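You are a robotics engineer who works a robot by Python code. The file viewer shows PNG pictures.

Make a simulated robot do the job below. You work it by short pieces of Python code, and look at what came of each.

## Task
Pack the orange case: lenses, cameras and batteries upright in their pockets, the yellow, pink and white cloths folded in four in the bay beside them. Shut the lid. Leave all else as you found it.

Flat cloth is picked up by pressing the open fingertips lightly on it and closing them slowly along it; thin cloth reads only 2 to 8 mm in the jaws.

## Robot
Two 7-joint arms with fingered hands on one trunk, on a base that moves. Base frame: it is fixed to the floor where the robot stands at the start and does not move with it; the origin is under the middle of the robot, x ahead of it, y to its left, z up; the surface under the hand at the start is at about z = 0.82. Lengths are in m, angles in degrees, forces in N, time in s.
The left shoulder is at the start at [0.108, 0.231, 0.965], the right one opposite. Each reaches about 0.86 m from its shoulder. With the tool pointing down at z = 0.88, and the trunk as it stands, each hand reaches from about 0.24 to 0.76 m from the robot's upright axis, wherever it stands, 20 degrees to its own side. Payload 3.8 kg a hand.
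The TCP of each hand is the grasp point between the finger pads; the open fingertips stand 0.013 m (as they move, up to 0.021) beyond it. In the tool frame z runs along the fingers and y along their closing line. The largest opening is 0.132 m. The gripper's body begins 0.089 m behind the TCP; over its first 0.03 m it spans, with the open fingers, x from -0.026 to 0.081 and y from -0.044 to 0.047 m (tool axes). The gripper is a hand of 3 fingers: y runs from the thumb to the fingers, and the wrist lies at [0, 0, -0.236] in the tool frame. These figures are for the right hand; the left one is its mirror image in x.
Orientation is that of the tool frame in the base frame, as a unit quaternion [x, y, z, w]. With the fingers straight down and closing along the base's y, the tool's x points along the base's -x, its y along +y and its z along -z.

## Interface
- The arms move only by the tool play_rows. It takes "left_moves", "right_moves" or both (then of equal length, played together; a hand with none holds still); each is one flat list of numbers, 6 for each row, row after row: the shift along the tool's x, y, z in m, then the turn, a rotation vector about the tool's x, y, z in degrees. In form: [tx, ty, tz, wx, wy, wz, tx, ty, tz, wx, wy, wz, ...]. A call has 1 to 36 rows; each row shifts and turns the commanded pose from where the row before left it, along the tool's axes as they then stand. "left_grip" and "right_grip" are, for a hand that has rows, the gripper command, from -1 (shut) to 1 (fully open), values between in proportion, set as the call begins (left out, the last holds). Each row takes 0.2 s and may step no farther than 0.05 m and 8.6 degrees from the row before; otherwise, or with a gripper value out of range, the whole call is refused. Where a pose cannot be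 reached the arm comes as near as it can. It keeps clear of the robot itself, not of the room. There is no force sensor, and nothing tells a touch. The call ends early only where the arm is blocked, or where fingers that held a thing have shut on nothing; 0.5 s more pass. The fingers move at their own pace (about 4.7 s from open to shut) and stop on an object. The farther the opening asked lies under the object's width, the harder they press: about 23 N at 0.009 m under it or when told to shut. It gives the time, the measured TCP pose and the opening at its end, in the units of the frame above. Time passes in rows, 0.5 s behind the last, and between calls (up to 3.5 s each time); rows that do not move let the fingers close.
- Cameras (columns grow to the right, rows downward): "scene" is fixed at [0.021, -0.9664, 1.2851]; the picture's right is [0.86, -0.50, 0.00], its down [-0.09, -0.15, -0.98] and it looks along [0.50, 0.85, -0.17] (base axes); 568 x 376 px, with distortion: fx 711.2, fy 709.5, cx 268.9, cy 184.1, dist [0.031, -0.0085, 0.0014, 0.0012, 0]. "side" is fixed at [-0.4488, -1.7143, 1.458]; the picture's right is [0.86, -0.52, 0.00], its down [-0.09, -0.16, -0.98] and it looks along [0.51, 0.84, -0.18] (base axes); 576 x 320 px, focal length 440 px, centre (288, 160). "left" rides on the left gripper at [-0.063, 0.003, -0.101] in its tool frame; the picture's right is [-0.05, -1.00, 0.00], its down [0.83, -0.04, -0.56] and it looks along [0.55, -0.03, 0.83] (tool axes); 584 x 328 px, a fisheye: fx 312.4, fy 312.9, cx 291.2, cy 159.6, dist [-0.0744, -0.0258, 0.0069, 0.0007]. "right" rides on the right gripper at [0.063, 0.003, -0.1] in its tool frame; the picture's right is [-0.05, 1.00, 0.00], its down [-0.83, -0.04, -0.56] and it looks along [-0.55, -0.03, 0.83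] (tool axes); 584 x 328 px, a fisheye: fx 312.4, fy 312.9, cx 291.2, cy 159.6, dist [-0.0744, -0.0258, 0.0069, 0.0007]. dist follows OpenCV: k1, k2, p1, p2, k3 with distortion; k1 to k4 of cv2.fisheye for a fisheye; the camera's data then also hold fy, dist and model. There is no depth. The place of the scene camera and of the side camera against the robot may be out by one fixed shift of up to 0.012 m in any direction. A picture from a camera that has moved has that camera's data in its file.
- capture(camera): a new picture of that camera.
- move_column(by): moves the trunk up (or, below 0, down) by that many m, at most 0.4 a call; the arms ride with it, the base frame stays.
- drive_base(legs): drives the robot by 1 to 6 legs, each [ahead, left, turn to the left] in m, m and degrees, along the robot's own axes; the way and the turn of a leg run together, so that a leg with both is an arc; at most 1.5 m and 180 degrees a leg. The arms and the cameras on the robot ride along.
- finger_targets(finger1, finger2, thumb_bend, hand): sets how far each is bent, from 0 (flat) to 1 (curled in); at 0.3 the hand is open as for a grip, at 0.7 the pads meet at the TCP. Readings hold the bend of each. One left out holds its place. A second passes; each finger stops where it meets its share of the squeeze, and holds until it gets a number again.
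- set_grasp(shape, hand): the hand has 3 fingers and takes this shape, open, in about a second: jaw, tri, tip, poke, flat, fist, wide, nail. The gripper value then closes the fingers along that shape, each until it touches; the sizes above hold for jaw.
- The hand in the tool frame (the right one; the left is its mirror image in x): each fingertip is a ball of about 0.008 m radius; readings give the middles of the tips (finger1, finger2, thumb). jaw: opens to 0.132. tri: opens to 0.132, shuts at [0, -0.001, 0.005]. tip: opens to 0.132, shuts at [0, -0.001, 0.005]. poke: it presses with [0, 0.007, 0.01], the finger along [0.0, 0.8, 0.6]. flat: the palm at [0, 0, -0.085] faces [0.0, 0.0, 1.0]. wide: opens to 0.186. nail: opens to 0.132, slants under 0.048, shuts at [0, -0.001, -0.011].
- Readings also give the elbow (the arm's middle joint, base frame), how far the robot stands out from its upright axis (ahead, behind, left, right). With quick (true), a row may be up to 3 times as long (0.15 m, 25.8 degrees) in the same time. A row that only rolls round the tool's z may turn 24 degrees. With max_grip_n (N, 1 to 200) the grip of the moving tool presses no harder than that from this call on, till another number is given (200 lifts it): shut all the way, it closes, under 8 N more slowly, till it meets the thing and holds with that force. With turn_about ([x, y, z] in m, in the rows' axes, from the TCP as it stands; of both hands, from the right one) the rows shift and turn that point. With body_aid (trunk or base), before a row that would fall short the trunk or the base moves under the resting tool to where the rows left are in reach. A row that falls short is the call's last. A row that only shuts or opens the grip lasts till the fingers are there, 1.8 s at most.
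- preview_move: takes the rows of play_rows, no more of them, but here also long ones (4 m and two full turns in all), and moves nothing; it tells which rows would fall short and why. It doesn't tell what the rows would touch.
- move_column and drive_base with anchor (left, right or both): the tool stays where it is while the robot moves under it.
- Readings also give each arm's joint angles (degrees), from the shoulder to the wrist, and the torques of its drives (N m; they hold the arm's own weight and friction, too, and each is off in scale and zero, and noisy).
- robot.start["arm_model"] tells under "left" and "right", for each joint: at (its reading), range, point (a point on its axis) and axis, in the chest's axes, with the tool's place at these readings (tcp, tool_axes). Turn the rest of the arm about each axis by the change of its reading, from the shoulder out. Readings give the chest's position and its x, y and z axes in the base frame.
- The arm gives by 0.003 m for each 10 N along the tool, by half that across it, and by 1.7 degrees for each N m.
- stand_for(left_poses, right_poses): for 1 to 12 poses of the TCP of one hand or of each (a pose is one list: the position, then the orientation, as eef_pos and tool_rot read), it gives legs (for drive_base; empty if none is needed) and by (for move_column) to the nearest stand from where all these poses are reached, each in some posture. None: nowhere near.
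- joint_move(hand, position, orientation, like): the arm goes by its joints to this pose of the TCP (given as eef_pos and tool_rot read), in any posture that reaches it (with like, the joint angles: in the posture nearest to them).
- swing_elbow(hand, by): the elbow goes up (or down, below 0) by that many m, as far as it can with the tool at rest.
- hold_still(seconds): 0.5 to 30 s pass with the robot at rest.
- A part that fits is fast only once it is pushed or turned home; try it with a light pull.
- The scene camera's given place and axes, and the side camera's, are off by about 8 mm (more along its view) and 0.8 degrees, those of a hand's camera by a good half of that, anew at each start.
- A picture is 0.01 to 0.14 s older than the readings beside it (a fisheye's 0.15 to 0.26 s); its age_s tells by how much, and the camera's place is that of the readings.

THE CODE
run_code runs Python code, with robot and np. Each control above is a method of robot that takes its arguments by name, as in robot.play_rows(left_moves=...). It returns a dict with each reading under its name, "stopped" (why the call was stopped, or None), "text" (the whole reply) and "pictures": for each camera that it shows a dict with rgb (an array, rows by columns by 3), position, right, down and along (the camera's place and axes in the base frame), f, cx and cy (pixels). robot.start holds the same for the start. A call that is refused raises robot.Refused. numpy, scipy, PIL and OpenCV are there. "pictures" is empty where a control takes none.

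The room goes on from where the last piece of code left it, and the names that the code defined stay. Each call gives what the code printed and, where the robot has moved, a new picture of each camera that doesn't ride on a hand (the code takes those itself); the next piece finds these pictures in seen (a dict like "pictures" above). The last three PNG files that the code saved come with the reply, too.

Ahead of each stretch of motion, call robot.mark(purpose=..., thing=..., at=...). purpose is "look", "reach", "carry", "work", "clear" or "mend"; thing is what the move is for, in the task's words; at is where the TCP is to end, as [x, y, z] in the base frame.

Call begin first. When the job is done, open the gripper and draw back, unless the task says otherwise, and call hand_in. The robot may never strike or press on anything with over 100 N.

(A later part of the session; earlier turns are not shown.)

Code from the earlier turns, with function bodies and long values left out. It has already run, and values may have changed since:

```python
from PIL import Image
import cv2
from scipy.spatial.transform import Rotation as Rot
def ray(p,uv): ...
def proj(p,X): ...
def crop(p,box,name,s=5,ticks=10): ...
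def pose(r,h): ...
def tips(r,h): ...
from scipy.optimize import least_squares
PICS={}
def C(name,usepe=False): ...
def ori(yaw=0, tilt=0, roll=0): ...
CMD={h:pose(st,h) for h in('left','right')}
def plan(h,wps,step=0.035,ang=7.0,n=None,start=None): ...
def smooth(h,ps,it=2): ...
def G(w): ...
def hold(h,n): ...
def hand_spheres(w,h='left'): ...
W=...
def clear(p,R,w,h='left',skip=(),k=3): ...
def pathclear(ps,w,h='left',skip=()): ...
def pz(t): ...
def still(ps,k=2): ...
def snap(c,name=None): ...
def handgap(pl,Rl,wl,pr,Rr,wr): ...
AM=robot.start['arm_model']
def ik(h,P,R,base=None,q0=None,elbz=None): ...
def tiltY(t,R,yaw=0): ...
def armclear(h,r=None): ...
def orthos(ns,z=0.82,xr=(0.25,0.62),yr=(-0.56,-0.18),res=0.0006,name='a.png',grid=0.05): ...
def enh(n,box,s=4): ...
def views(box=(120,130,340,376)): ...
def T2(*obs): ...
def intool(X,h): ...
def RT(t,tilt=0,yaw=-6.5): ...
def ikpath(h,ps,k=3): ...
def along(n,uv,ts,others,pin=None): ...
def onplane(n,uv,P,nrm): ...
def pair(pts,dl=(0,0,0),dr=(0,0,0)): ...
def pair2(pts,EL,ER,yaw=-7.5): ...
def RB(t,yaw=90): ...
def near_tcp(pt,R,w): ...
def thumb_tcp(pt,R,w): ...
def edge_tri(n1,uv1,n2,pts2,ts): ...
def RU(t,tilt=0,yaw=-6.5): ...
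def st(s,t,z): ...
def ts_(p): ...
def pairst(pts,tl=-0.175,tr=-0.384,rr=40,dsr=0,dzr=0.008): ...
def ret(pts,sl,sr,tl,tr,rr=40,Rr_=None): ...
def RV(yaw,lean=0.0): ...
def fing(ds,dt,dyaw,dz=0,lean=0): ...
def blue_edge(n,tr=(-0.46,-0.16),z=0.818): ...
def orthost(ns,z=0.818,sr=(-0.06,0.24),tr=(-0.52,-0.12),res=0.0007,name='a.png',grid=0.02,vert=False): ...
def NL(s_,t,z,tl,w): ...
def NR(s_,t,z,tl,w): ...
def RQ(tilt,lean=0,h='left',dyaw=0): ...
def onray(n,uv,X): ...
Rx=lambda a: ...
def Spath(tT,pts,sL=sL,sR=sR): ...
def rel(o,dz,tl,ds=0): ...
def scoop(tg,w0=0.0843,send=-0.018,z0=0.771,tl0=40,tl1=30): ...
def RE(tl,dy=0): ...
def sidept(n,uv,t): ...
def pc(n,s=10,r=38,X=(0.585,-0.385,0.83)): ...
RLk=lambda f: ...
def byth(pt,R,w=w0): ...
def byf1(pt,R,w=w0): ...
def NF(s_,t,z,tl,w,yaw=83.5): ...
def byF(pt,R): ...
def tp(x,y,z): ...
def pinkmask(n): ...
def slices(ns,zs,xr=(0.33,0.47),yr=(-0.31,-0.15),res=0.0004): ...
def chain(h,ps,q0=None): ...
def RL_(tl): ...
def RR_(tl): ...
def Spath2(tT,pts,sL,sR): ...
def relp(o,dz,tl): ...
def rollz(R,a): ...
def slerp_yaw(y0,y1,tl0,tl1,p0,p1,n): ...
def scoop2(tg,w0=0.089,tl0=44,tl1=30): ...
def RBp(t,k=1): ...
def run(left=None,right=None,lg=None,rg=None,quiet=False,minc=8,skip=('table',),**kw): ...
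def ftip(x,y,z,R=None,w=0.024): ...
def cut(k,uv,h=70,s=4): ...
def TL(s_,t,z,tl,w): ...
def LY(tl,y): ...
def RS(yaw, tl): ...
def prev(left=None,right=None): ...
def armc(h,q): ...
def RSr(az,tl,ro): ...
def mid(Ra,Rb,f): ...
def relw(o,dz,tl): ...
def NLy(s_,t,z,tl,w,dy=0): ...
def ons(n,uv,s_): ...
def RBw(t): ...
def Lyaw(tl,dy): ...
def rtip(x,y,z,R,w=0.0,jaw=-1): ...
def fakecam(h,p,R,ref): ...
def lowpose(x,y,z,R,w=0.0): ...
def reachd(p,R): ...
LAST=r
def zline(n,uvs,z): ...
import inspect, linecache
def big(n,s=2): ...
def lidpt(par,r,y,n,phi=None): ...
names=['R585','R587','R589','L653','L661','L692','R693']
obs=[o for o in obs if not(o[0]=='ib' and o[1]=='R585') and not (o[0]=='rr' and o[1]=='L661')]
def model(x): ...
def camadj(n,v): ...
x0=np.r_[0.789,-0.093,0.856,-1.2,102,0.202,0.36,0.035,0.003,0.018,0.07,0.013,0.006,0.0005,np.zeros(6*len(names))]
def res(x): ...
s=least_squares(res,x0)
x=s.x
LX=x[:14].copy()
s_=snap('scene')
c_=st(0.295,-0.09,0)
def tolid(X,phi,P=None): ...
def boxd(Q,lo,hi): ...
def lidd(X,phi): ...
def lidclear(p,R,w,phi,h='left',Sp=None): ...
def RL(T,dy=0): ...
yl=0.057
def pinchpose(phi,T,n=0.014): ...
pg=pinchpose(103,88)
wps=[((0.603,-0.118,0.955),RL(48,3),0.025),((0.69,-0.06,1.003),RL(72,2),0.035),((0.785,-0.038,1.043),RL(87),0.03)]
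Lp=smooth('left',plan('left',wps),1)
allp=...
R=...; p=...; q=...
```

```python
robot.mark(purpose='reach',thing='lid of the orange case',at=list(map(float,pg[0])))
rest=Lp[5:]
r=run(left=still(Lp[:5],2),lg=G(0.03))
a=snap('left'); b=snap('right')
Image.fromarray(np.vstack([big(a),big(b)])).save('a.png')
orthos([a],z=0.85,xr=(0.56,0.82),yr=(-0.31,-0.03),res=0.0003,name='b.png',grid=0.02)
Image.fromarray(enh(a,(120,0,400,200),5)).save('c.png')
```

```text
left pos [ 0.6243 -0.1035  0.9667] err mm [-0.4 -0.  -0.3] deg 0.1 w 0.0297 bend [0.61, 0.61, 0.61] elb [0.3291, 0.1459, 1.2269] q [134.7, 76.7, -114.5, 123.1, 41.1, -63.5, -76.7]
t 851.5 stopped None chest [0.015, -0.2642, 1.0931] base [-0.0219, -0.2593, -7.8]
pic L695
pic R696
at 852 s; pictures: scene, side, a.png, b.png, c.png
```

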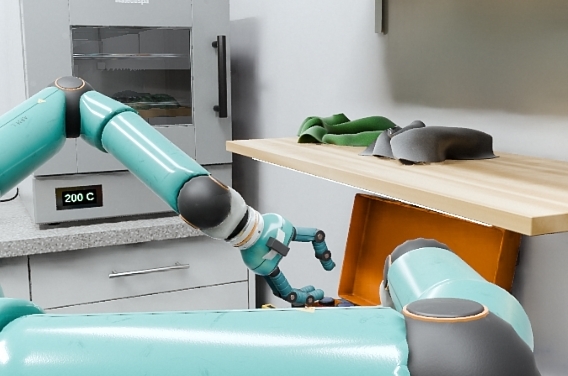

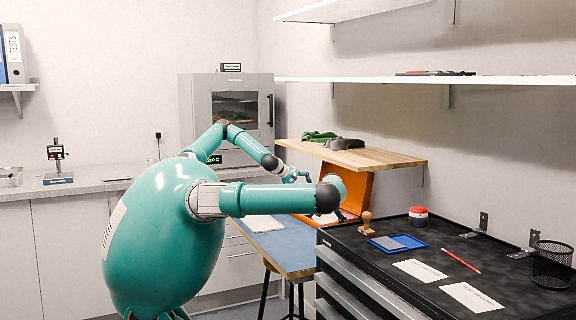

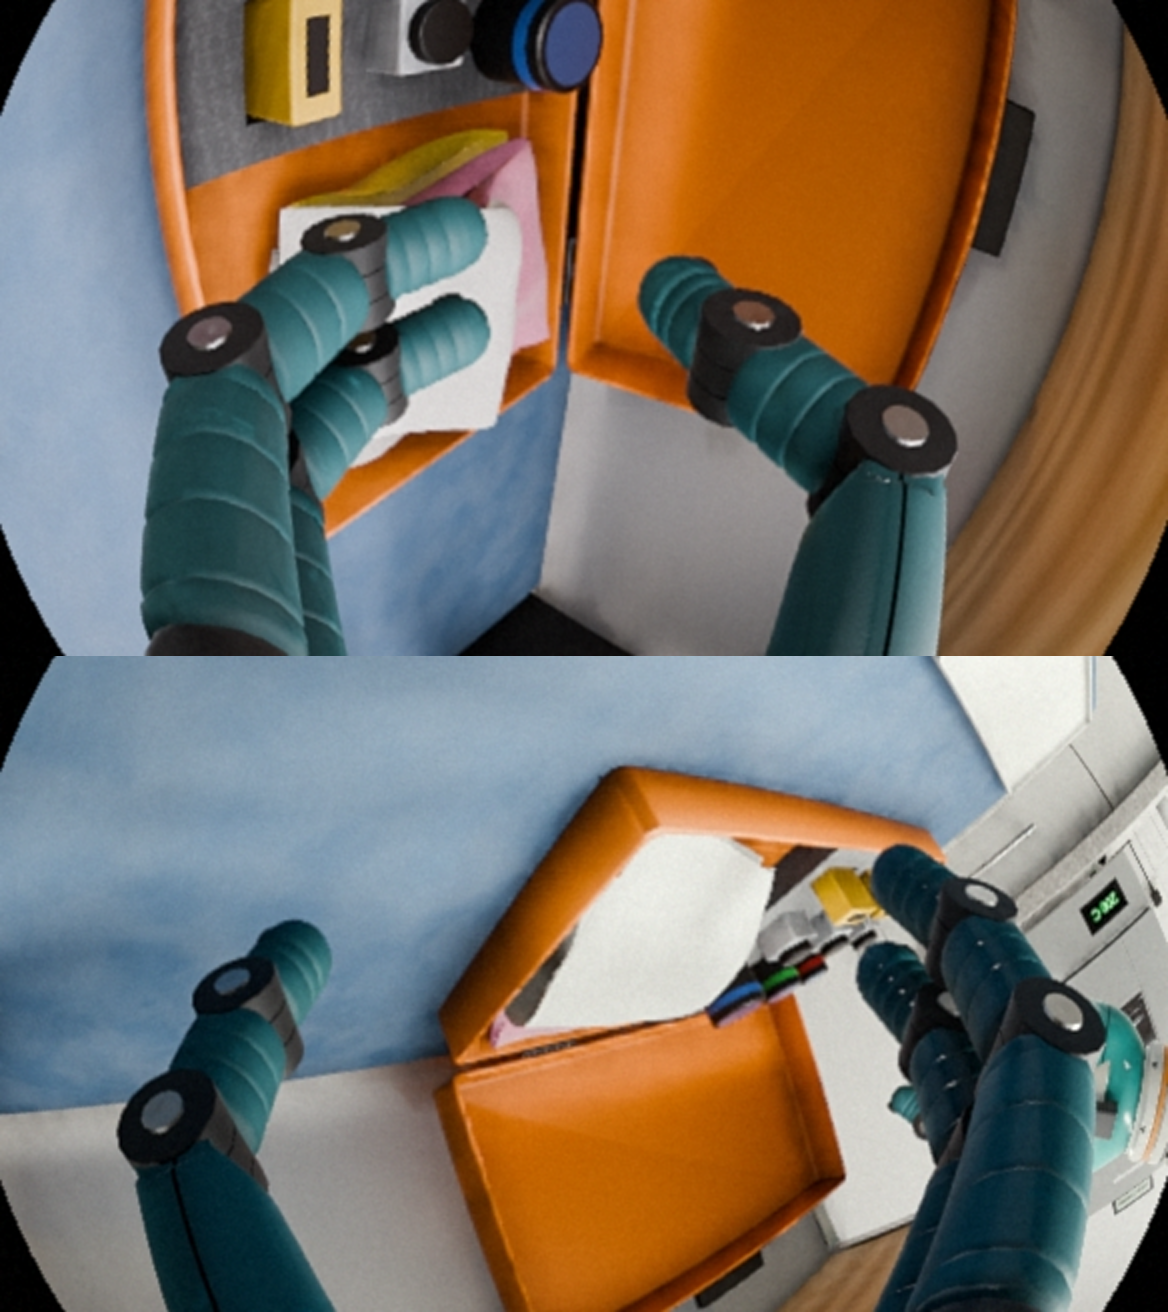

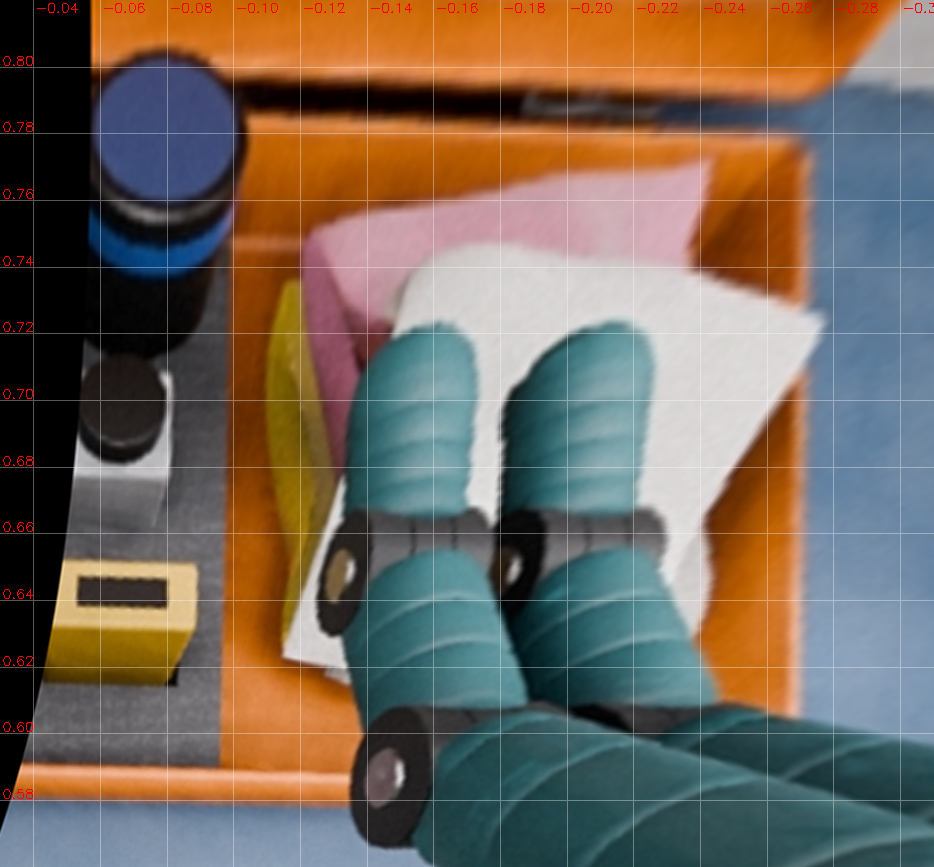

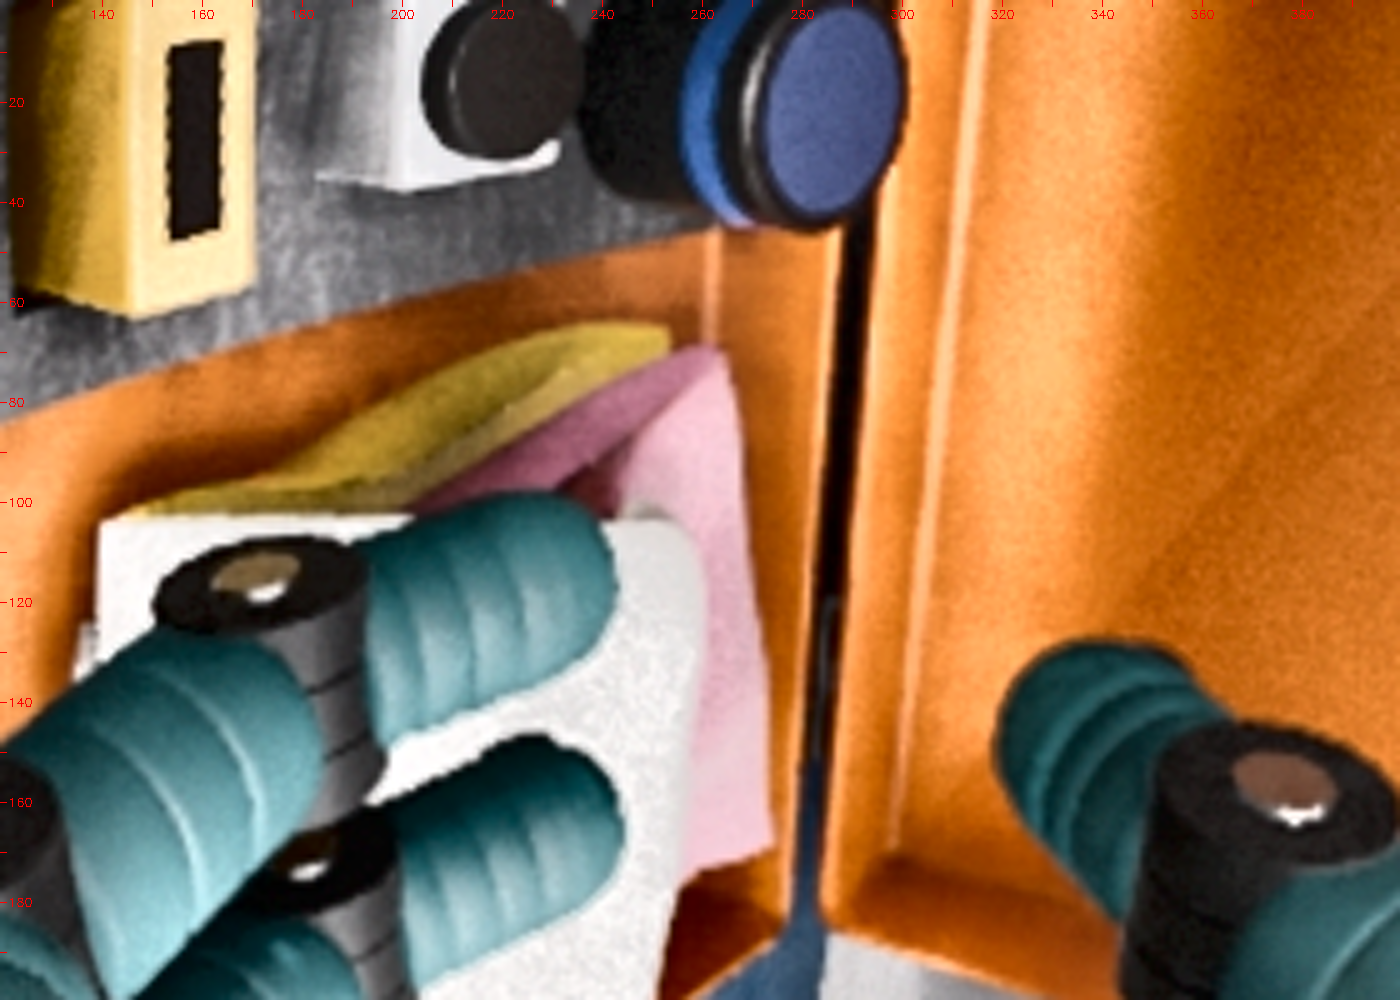

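```python
Image.fromarray(np.hstack([crop(PICS['L695'],(170,160,300,270),None,7),crop(PICS['R696'],(215,110,325,220),None,7)])).save('a.png')
for uv in [(247.5,213.5),(235,214.5),(220,215.5),(205,216.5)]:
    edge_tri('L695',uv,'R696',[(256,181),(260,184.5),(264,184),(269,175),(275,163),(281,152),(287,138),(292,128)],np.arange(0.15,0.45,0.0005))
print(lidpt(LX,0.06,-0.176,0,0), lidpt(LX,0.06,-0.18,0,0))
```

```text
(247.5, 213.5) [ 0.7097 -0.26    0.8648] px 0.1 [264. 184.]
(235, 214.5) [ 0.697  -0.2559  0.8593] px 0.1 [271. 172.]
(220, 215.5) [ 0.6829 -0.2516  0.8525] px 0.2 [278. 157.]
(205, 216.5) [ 0.6692 -0.2476  0.846 ] px 0.0 [285. 143.]
[ 0.7234 -0.2696  0.8541] [ 0.7232 -0.2736  0.8541]
at 852 s; pictures: a.png
```

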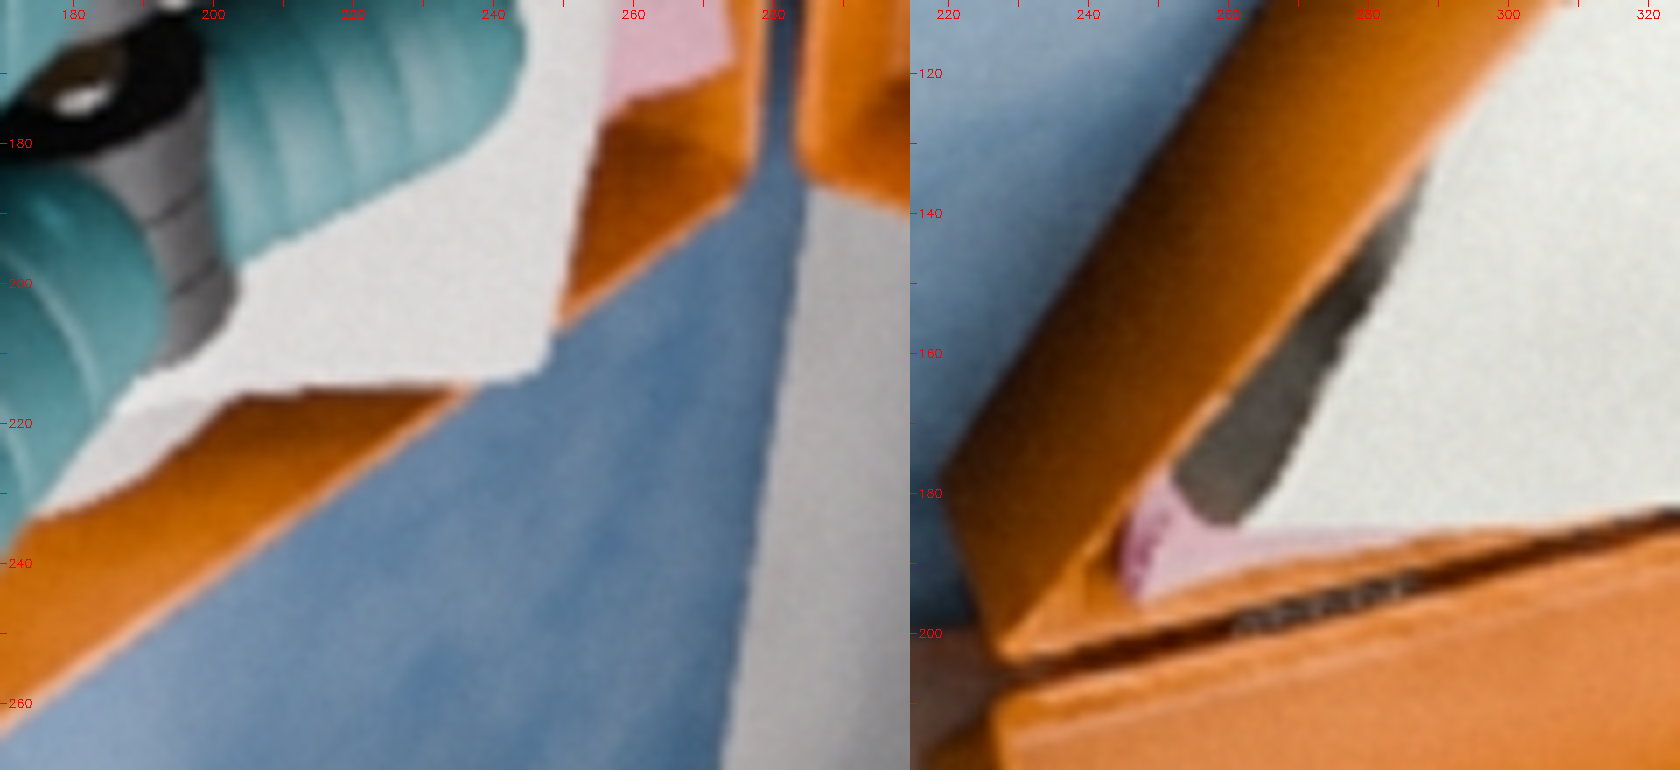

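```python
T2(('L695',(276.5,187.5)),('R696',(226.5,204)))
Lp=list(rest)
t_=prev(Lp); print(t_[:40]); assert t_.startswith('every row')
r=run(left=still(Lp,2),lg=G(0.03),minc=15)
print(armclear('left'))
a=snap('left'); b=snap('right')
def overlay(n,phi,s=2,c=None,box=None):
    im=np.ascontiguousarray(big(n,s)); c=c or C(n)
    L,Wd,D,r0,th,tw,tn,tt,n0=LX[5:14]
    loops=[([(r0,-Wd/2,n0),(L,-Wd/2,n0),(L,Wd/2,n0),(r0,Wd/2,n0),(r0,-Wd/2,n0)],phi),([(L,-tw/2,tn),(L+th,-tw/2,tn),(L+th,tw/2,tn),(L,tw/2,tn)],phi),
           ([(r0,-Wd/2,-n0),(L,-Wd/2,-n0),(L,Wd/2,-n0),(r0,Wd/2,-n0),(r0,-Wd/2,-n0)],0),([(L,-Wd/2,n0),(L,-Wd/2,D),(r0,-Wd/2,D)],phi)]
    for lp,ph in loops:
        for A,B in zip(lp[:-1],lp[1:]):
            X=np.array([lidpt(LX,*(np.array(A)*(1-t)+np.array(B)*t),ph) for t in np.linspace(0,1,30)])
            for u in proj(c,X):
                if np.all(np.abs(u)<2000): cv2.circle(im,(int((u[0]+.5)*s),int((u[1]+.5)*s)),1,(0,255,0),-1)
    if box: im=im[box[1]*s:box[3]*s,box[0]*s:box[2]*s]
    return im
Image.fromarray(overlay(a,103,3)).save('a.png'); Image.fromarray(overlay('L695',103,3)).save('b.png'); Image.fromarray(overlay(b,103,2)).save('c.png')
```

```text
[ 0.7774 -0.2738  0.8518] [0.0014, 0.0014]
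every row is in reach
left fingertips at
left pos [ 0.7844 -0.0379  1.0421] err mm [-0.6  0.1 -0.9] deg 0.2 w 0.0297 bend [0.61, 0.61, 0.61] elb [0.3451, 0.15, 1.177] q [120.0, 75.2, -110.3, 96.2, -5.3, -49.9, -58.3]
t 853.5 stopped None chest [0.0149, -0.264, 1.0931] base [-0.0219, -0.2593, -7.8]
{'shelf': 0.048}
pic L697
pic R698
at 853 s; pictures: scene, side, a.png, b.png, c.png
```

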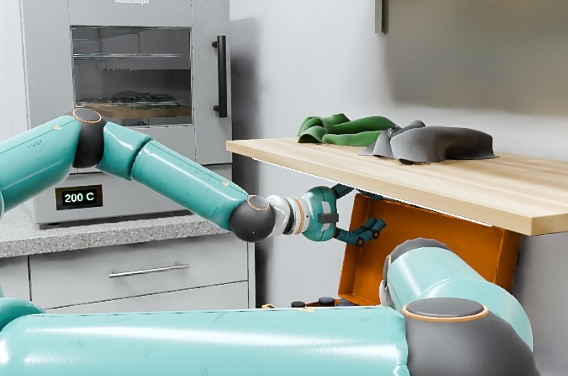

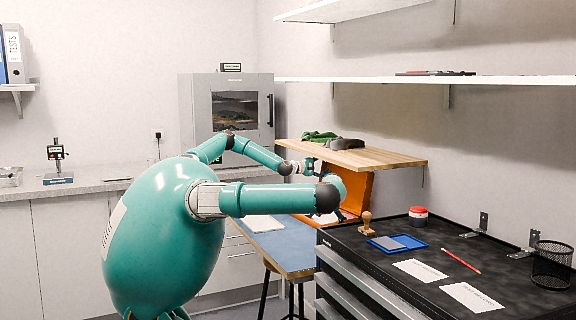

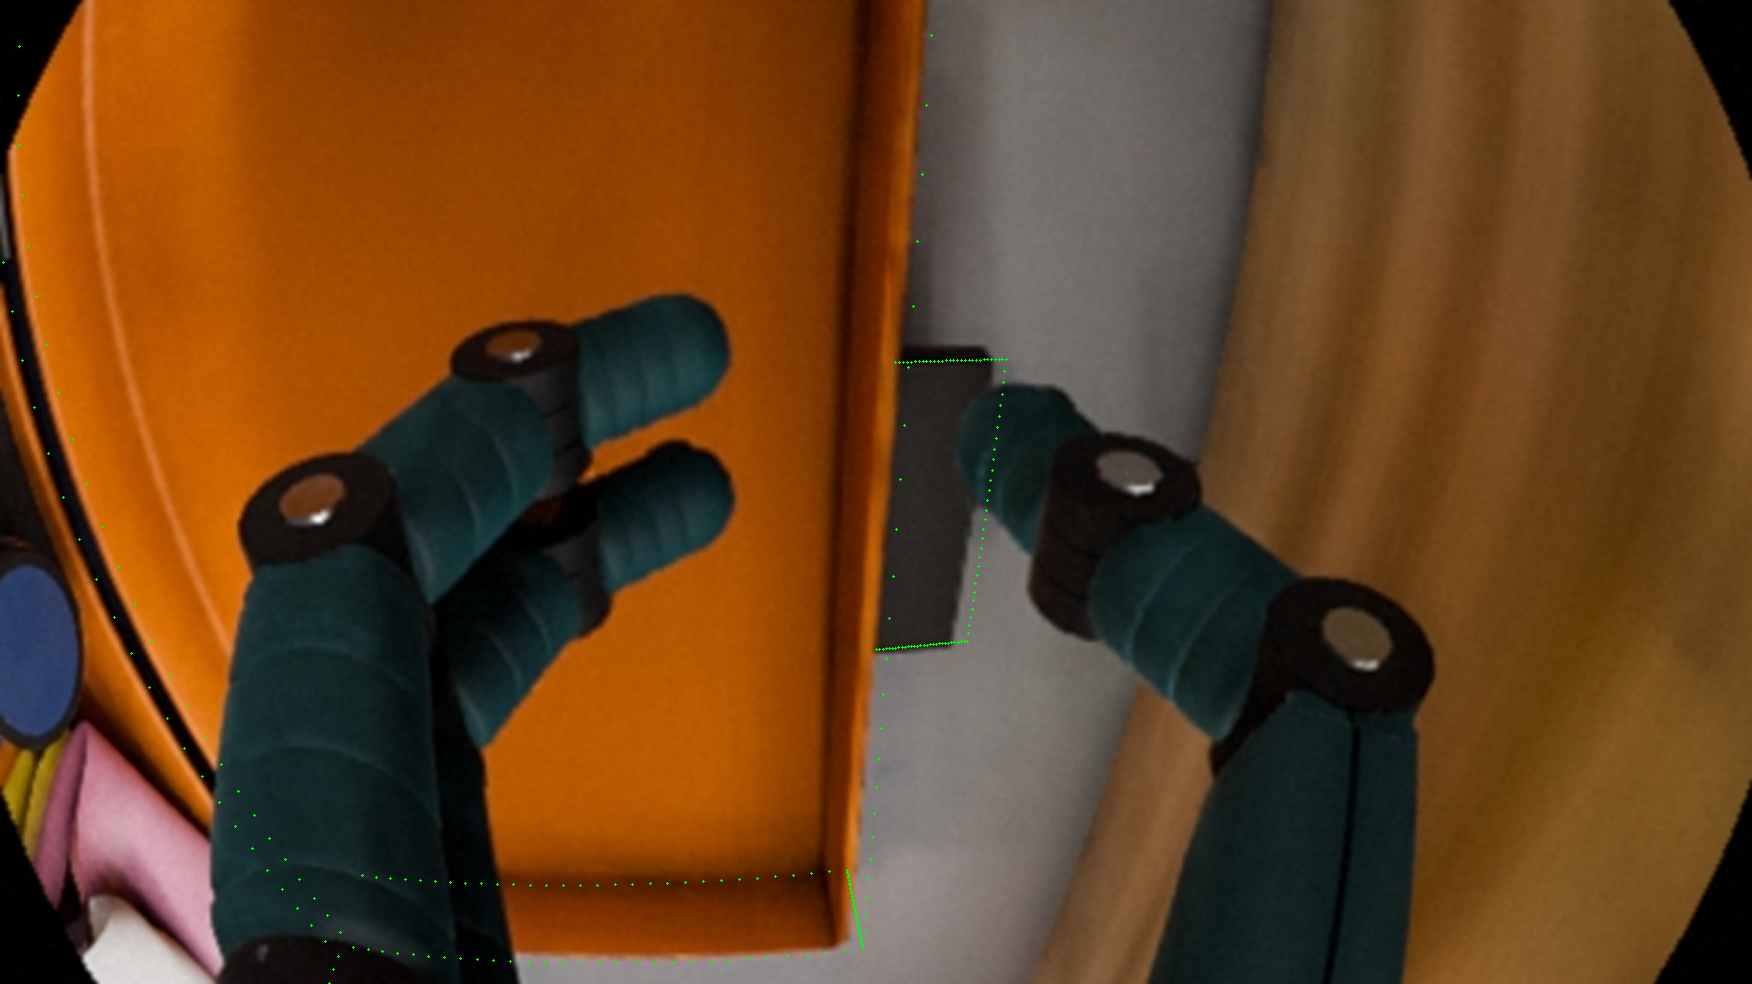

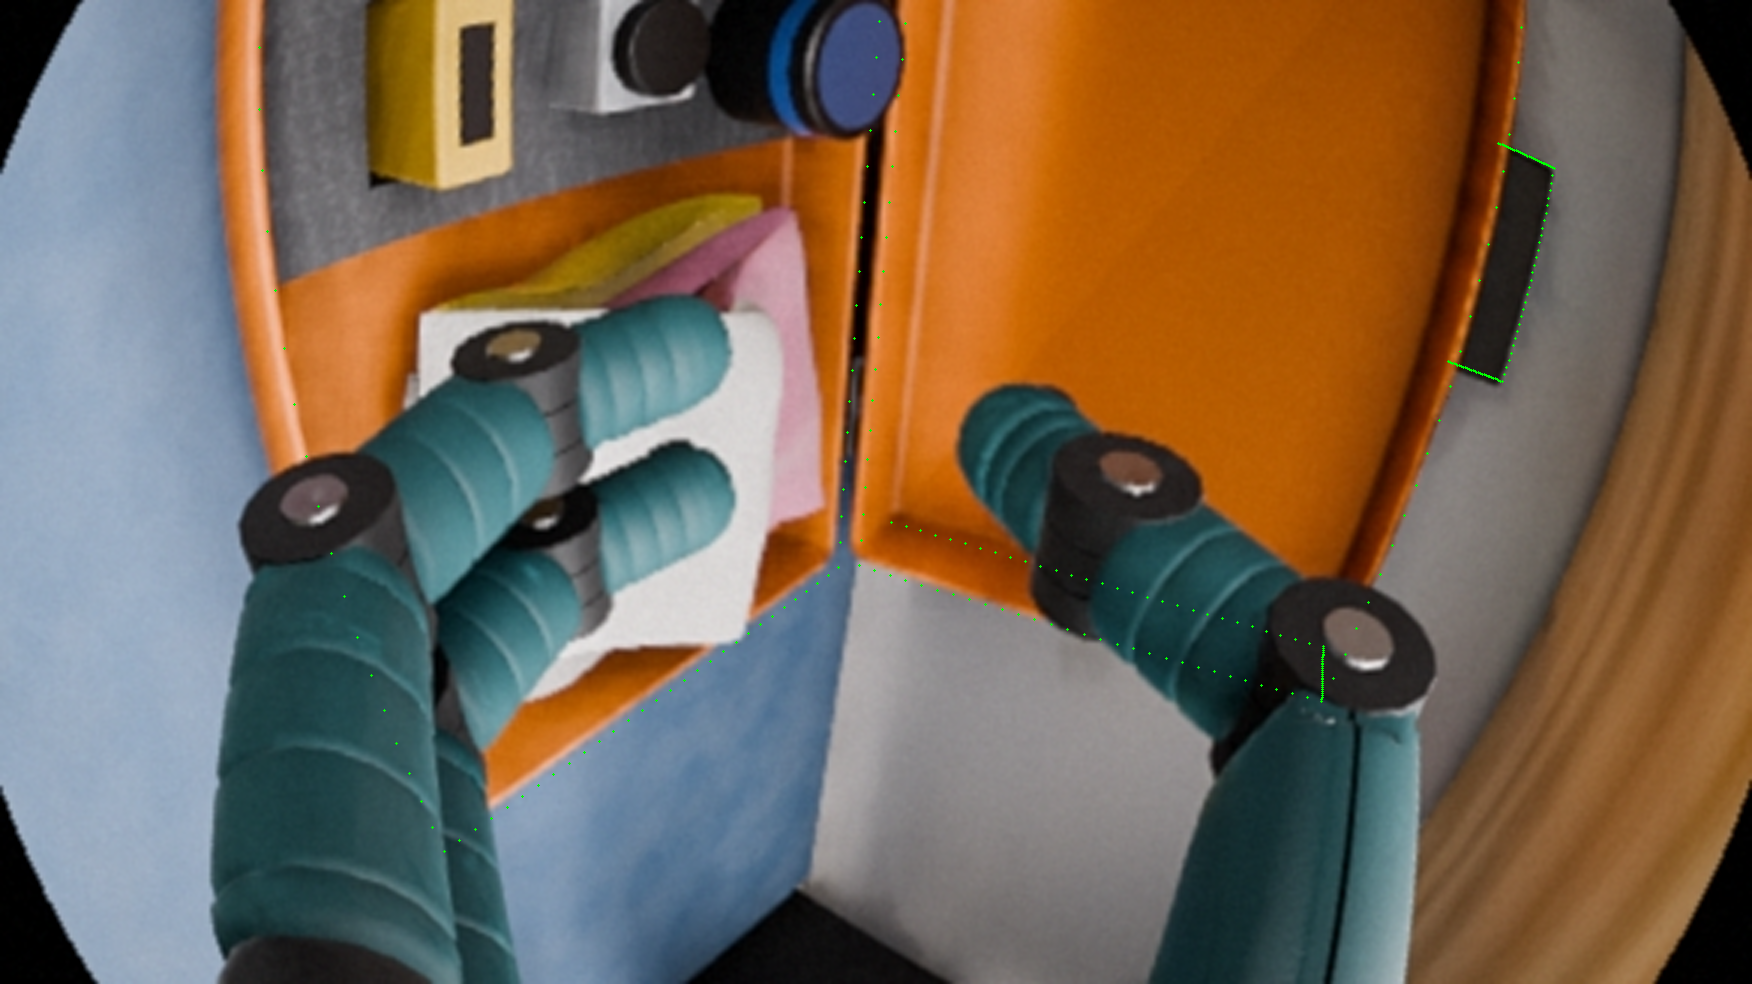

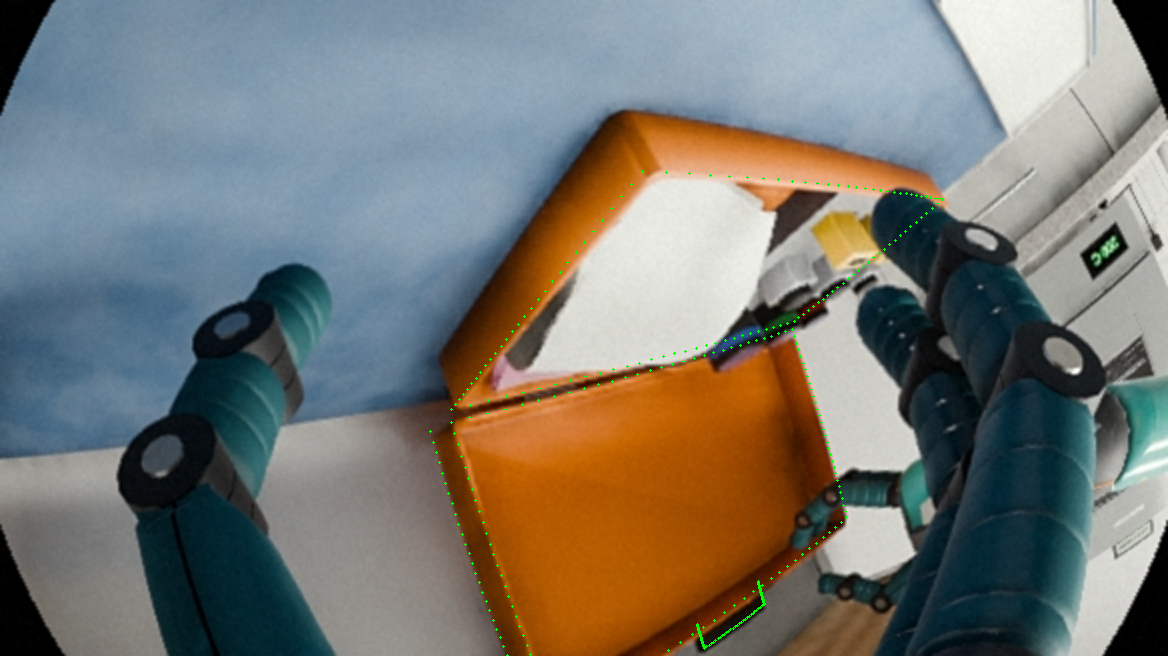

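```python
names=['R585','R587','R589','L653','L661','L692','R693','L695','L697']
obs2=obs+[('tl','L695',(517.3,56.5)),('tr','L695',(499.5,128)),('rb','L695',(283.8,186)),('bb','L695',(277.5,187)),
 ('tl','L697',(330.5,120.3)),('tlb','L697',(328.5,115.3)),('tr','L697',(317,214.5)),('rr','L697',(283,314)),('ib','L697',(274,288.5))]
lines=[('top','L697',[(308,5),(303.5,70),(300.5,115),(291,220),(286,285)]),('top','L695',[(508,8),(497,75),(482,132),(462,188)]),
       ('frontin','L695',[(87,5),(88,45),(93,92),(101,145)]),('frontin','L692',[(211,5),(211,60),(213,95)])]
def model2(x):
    X=model(x); L,Wd,D,r0,th,tw,tn,tt,n0=x[5:14]; X['tlb']=lidpt(x[:5],L+th,tw/2,tn+tt); return X
def res2(x):
    X=model2(x); cs={n:camadj(n,x[14+6*i:20+6*i]) for i,n in enumerate(names)}; L,Wd,D,r0,th,tw,tn,tt,n0=x[5:14]
    e=[np.ravel(proj(cs[n],X[k]))-np.array(uv) for k,n,uv in obs2]
    el=[]
    for k,n,uvs in lines:
        if k=='top': A,B=X['rr'],X['rl']
        else: A,B=lidpt(x[:5],L-0.004,-0.18,-n0,0),lidpt(x[:5],L-0.004,0.18,-n0,0)
        o,d=ray(cs[n],uvs); nn=np.cross(A-o,B-o); nn/=np.linalg.norm(nn); el+=list(d@nn*312)
    wt={'L692':0.5,'L695':0.45,'L697':0.3}
    pr=np.concatenate([x[14+6*i:20+6*i]/np.array([.35,.35,.35,3,3,2])/wt.get(n,1.3) for i,n in enumerate(names)])
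    return np.r_[np.concatenate(e)/0.8,np.array(el)/1.2,pr,(x[3]+1.4)/0.3,(x[6]-0.36)/0.003,(x[13]-0.0005)/0.001,(x[2]-0.855)/0.003]
s=least_squares(res2,np.r_[LX,np.zeros(6*len(names))]); x=s.x
print({k:float(v) for k,v in zip('hx hy hz yaw phi L W D r0 tabh tabw tabn tabt n0'.split(),x[:14].round(4))})
print(x[14:].reshape(-1,6).round(2))
print([(k,n,np.round(s.fun[2*i:2*i+2]*0.8,1).tolist()) for i,(k,n,uv) in enumerate(obs2) if n in('L692','L695','L697')], (s.fun[2*len(obs2):2*len(obs2)+16]*1.2).round(1))
LX=x[:14].copy(); print({k:v.round(4).tolist() for k,v in model2(x).items()})
Image.fromarray(overlay('L697',LX[4],3)).save('a.png')
print(pinchpose(LX[4],88)[0], lidpt(LX,LX[5],0,0,0))
```

```text
{'hx': 0.7884, 'hy': -0.0967, 'hz': 0.8511, 'yaw': -1.3734, 'phi': 102.8389, 'L': 0.2026, 'W': 0.3575, 'D': 0.0376, 'r0': 0.0047, 'tabh': 0.0223, 'tabw': 0.0782, 'tabn': 0.0118, 'tabt': 0.0072, 'n0': 0.0009}
[[-0.79  0.21 -0.58  3.56 -0.73 -1.01]
 [-0.88  0.57  0.04 -0.75 -2.25 -2.21]
 [-0.93  0.12 -0.57  3.63 -0.61 -0.87]
 [-0.29  0.09 -0.03  1.17 -0.12 -0.05]
 [ 0.01  0.1  -0.01  0.6  -0.18 -0.77]
 [-0.17  0.11 -0.09 -1.84  1.82  0.59]
 [-0.39 -0.15  0.86  4.84 -4.85 -2.45]
 [-0.16  0.11  0.03  0.34 -0.22 -0.48]
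 [-0.3  -0.05 -0.03 -0.18 -0.09  0.55]]
[('rr', 'L692', [0.3, -0.2]), ('rb', 'L692', [-0.1, 0.8]), ('bb', 'L692', [-0.6, 0.3]), ('ib', 'L692', [1.6, -1.1]), ('fr', 'L692', [-2.4, 0.5]), ('tl', 'L695', [0.0, -0.3]), ('tr', 'L695', [0.1, -0.2]), ('rb', 'L695', [0.7, 0.6]), ('bb', 'L695', [0.2, 0.3]), ('tl', 'L697', [0.3, 0.1]), ('tlb', 'L697', [-0.9, -0.1]), ('tr', 'L697', [0.8, -0.3]), ('rr', 'L697', [1.2, 0.4]), ('ib', 'L697', [2.1, 0.4])] [ 1.1  1.   1.2 -0.6 -0.6  1.1 -0.1  0.4  1.2 -0.4  0.3  1.  -0.7 -0.9 -1.5 -0.9]
{'tr': [0.849, -0.1372, 1.0678], 'trb': [0.856, -0.1374, 1.0662], 'tl': [0.8508, -0.0591, 1.0678], 'rr': [0.83, -0.2765, 1.0485], 'rl': [0.8386, 0.0809, 1.0485], 'rb': [0.786, -0.2754, 0.8555], 'br': [0.8657, -0.2773, 1.0403], 'ib': [0.861, -0.2732, 1.0373], 'bbk': [0.8217, -0.2763, 0.8473], 'bb': [0.7794, -0.2753, 0.8502], 'fr': [0.5815, -0.2705, 0.8502], 'tlb': [0.8578, -0.0593, 1.0662]}
[ 0.8435 -0.041   1.0438] [ 0.5858 -0.0918  0.8511]
at 853 s; pictures: a.png
```

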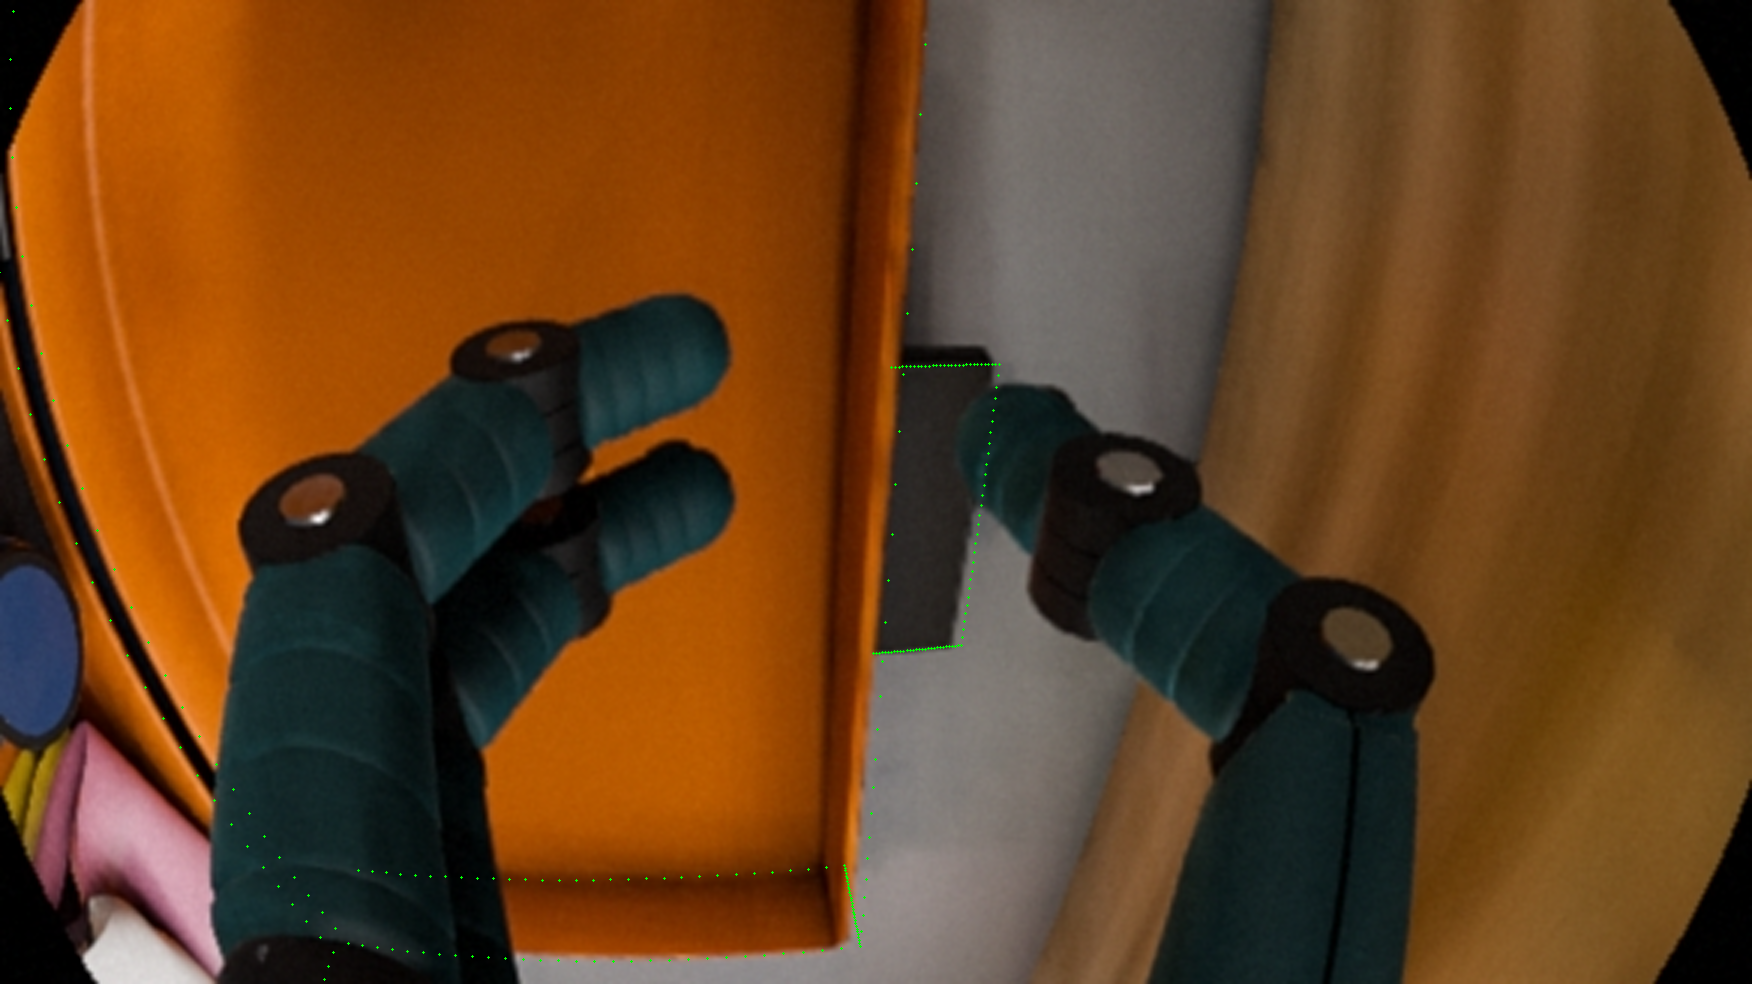

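```python
yl=0.059
def pinchpose(phi,T,n=0.0135):
    R=RL(T); return lidpt(LX,LX[5]-0.0025,yl,n,phi)-R.apply([0,0,0.0045]),R
PH0=LX[4]; pg=pinchpose(PH0,88)
Lp=plan('left',[((0.822,-0.0385,1.0445),RL(88),0.019),(pg[0],pg[1],0.011)])
print(pg[0],[lidclear(p,R,0.03,PH0) for p,R in Lp],pathclear(Lp,0.03,'left',('table','lidtop')))
t_=prev(Lp); print(t_[:40]); assert t_.startswith('every row')
robot.mark(purpose='reach',thing='lid of the orange case',at=list(map(float,pg[0])))
r=run(left=still(Lp,2),lg=G(0.03),minc=15,skip=('table','lidtop'))
print(armclear('left'))
a=snap('left'); b=snap('right')
Image.fromarray(overlay(a,PH0,3)).save('a.png'); Image.fromarray(enh(b,(330,230,460,328),8)).save('b.png')
print(tolid(tips(LAST,'left'),PH0).round(4))
```

```text
[ 0.8429 -0.039   1.0434] [{'wall': 24.7, 'plate': 45.9, 'tab': 37.9}, {'wall': 12.9, 'plate': 27.9, 'tab': 23.0}, {'wall': 10.4, 'plate': 17.6, 'tab': 16.0}, {'wall': 12.0, 'plate': 7.2, 'tab': 12.2}] [('shelf', 26.6), ('strip', 33.4), ('lidL', 57.0), ('items', 108.0)]
every row is in reach
left fingertips at
left pos [ 0.8428 -0.0385  1.0433] err mm [-0.1  0.5 -0.1] deg 0.2 w 0.0297 bend [0.61, 0.61, 0.61] elb [0.3719, 0.114, 1.164] q [119.2, 67.2, -110.9, 79.2, -6.4, -41.5, -54.3]
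t 854.7 stopped None chest [0.0158, -0.2641, 1.0909] base [-0.0219, -0.2593, -7.8]
{'shelf': 0.027}
pic L699
pic R700
[[0.1774 0.072  0.0181]
 [0.1774 0.0473 0.018 ]
 [0.2241 0.0584 0.0084]]
at 855 s; pictures: scene, side, a.png, b.png
```

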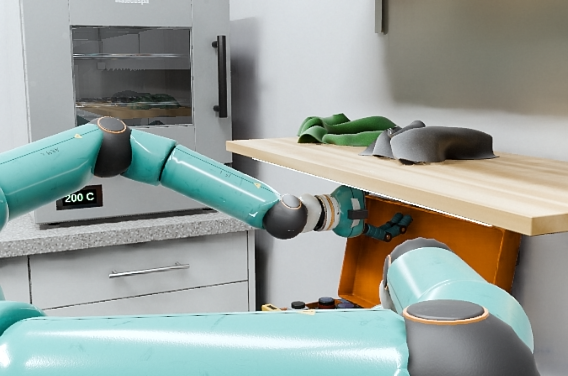

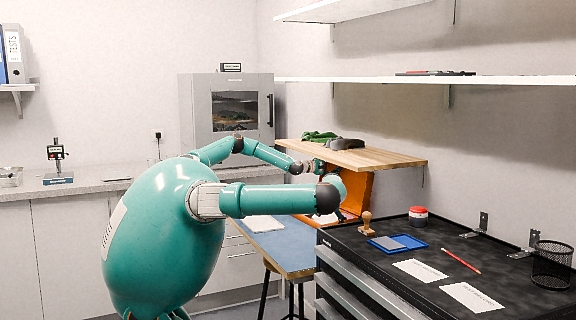

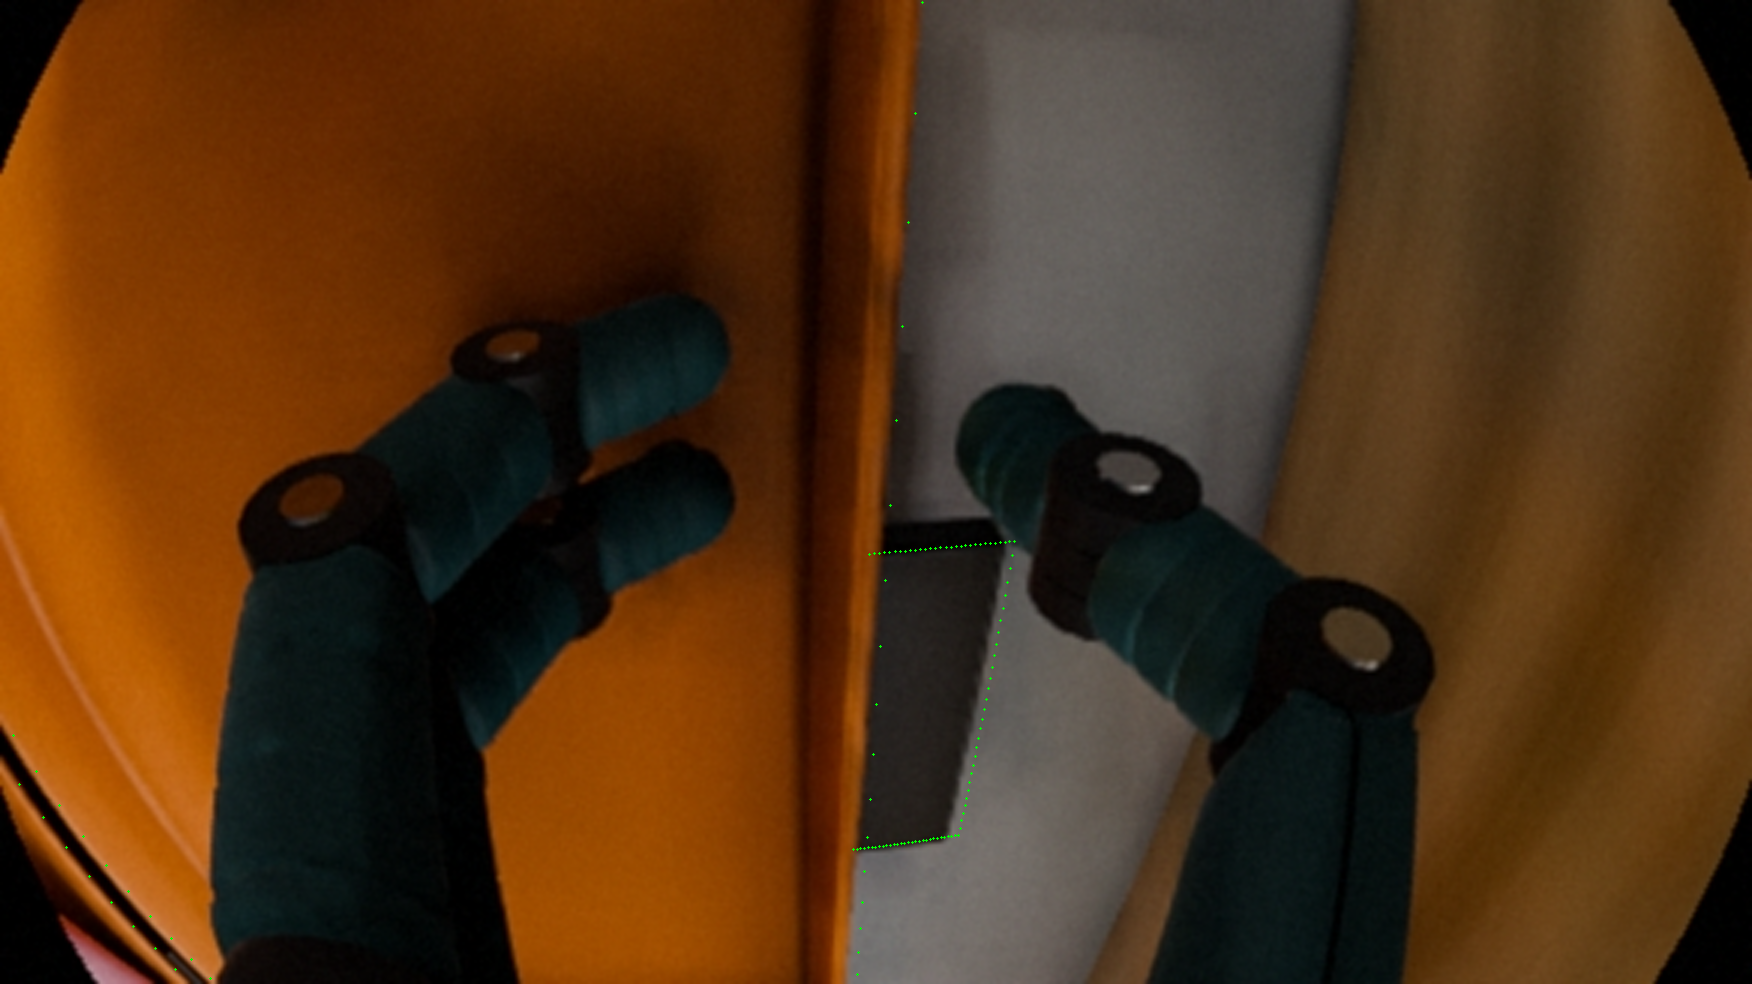

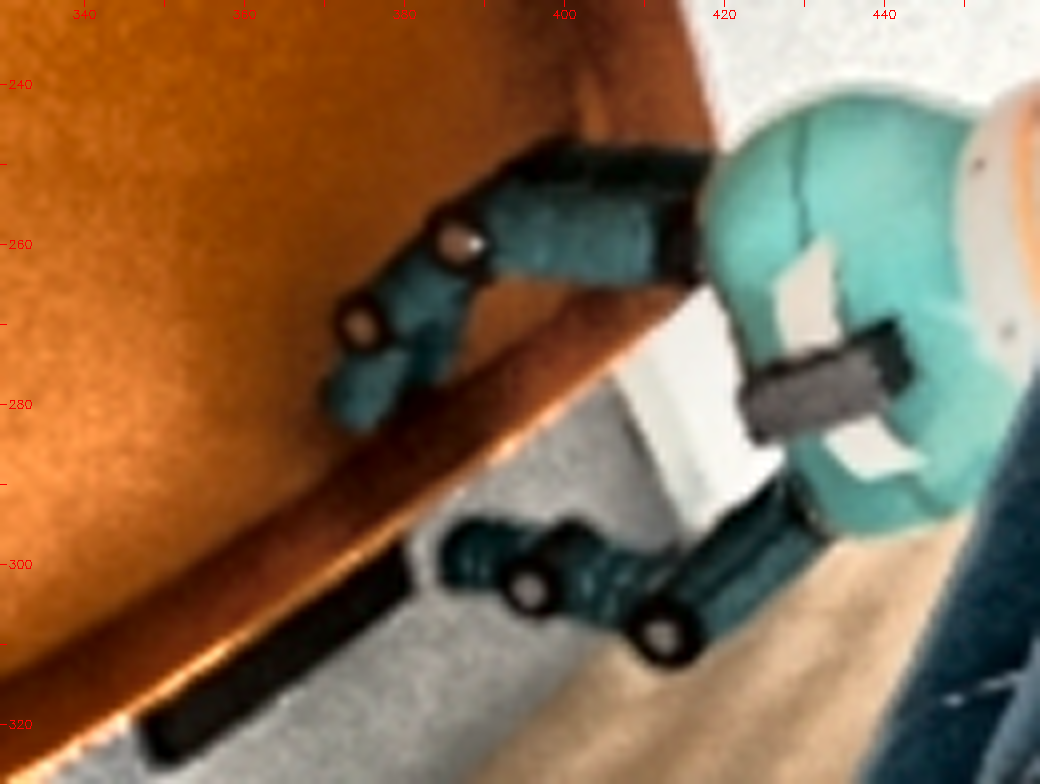

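```python
robot.mark(purpose='work',thing='lid of the orange case: shut it',at=list(map(float,pg[0])))
r=run(left=hold('left',5),lg=-1,minc=15,skip=('table','lidtop'),max_grip_n=8)
print(tolid(tips(LAST,'left'),PH0).round(4), LAST['left_joint torques'])
a=snap('left'); b=snap('right')
Image.fromarray(overlay(a,PH0,3)).save('a.png'); Image.fromarray(enh(b,(330,230,460,328),8)).save('b.png')
print(PICS['L699']['r']['left_joint torques'])
```

```text
left pos [ 0.8432 -0.0389  1.0437] err mm [0.3 0.1 0.3] deg 0.2 w 0.0013 bend [0.7, 0.7, 0.69] elb [0.3719, 0.1141, 1.1649] q [119.2, 67.2, -110.9, 79.1, -6.3, -41.5, -54.4]
t 857.1 stopped None chest [0.0159, -0.2642, 1.0909] base [-0.0219, -0.2593, -7.8]
[[0.1923 0.0715 0.0153]
 [0.1923 0.0475 0.0156]
 [0.2109 0.0588 0.011 ]] [21.32, 3.8, 5.63, -2.58, -0.17, -0.21, -0.04]
pic L701
pic R702
[23.64, 3.19, 6.5, -3.42, -0.32, -0.43, -0.09]
at 857 s; pictures: scene, side, a.png, b.png
```

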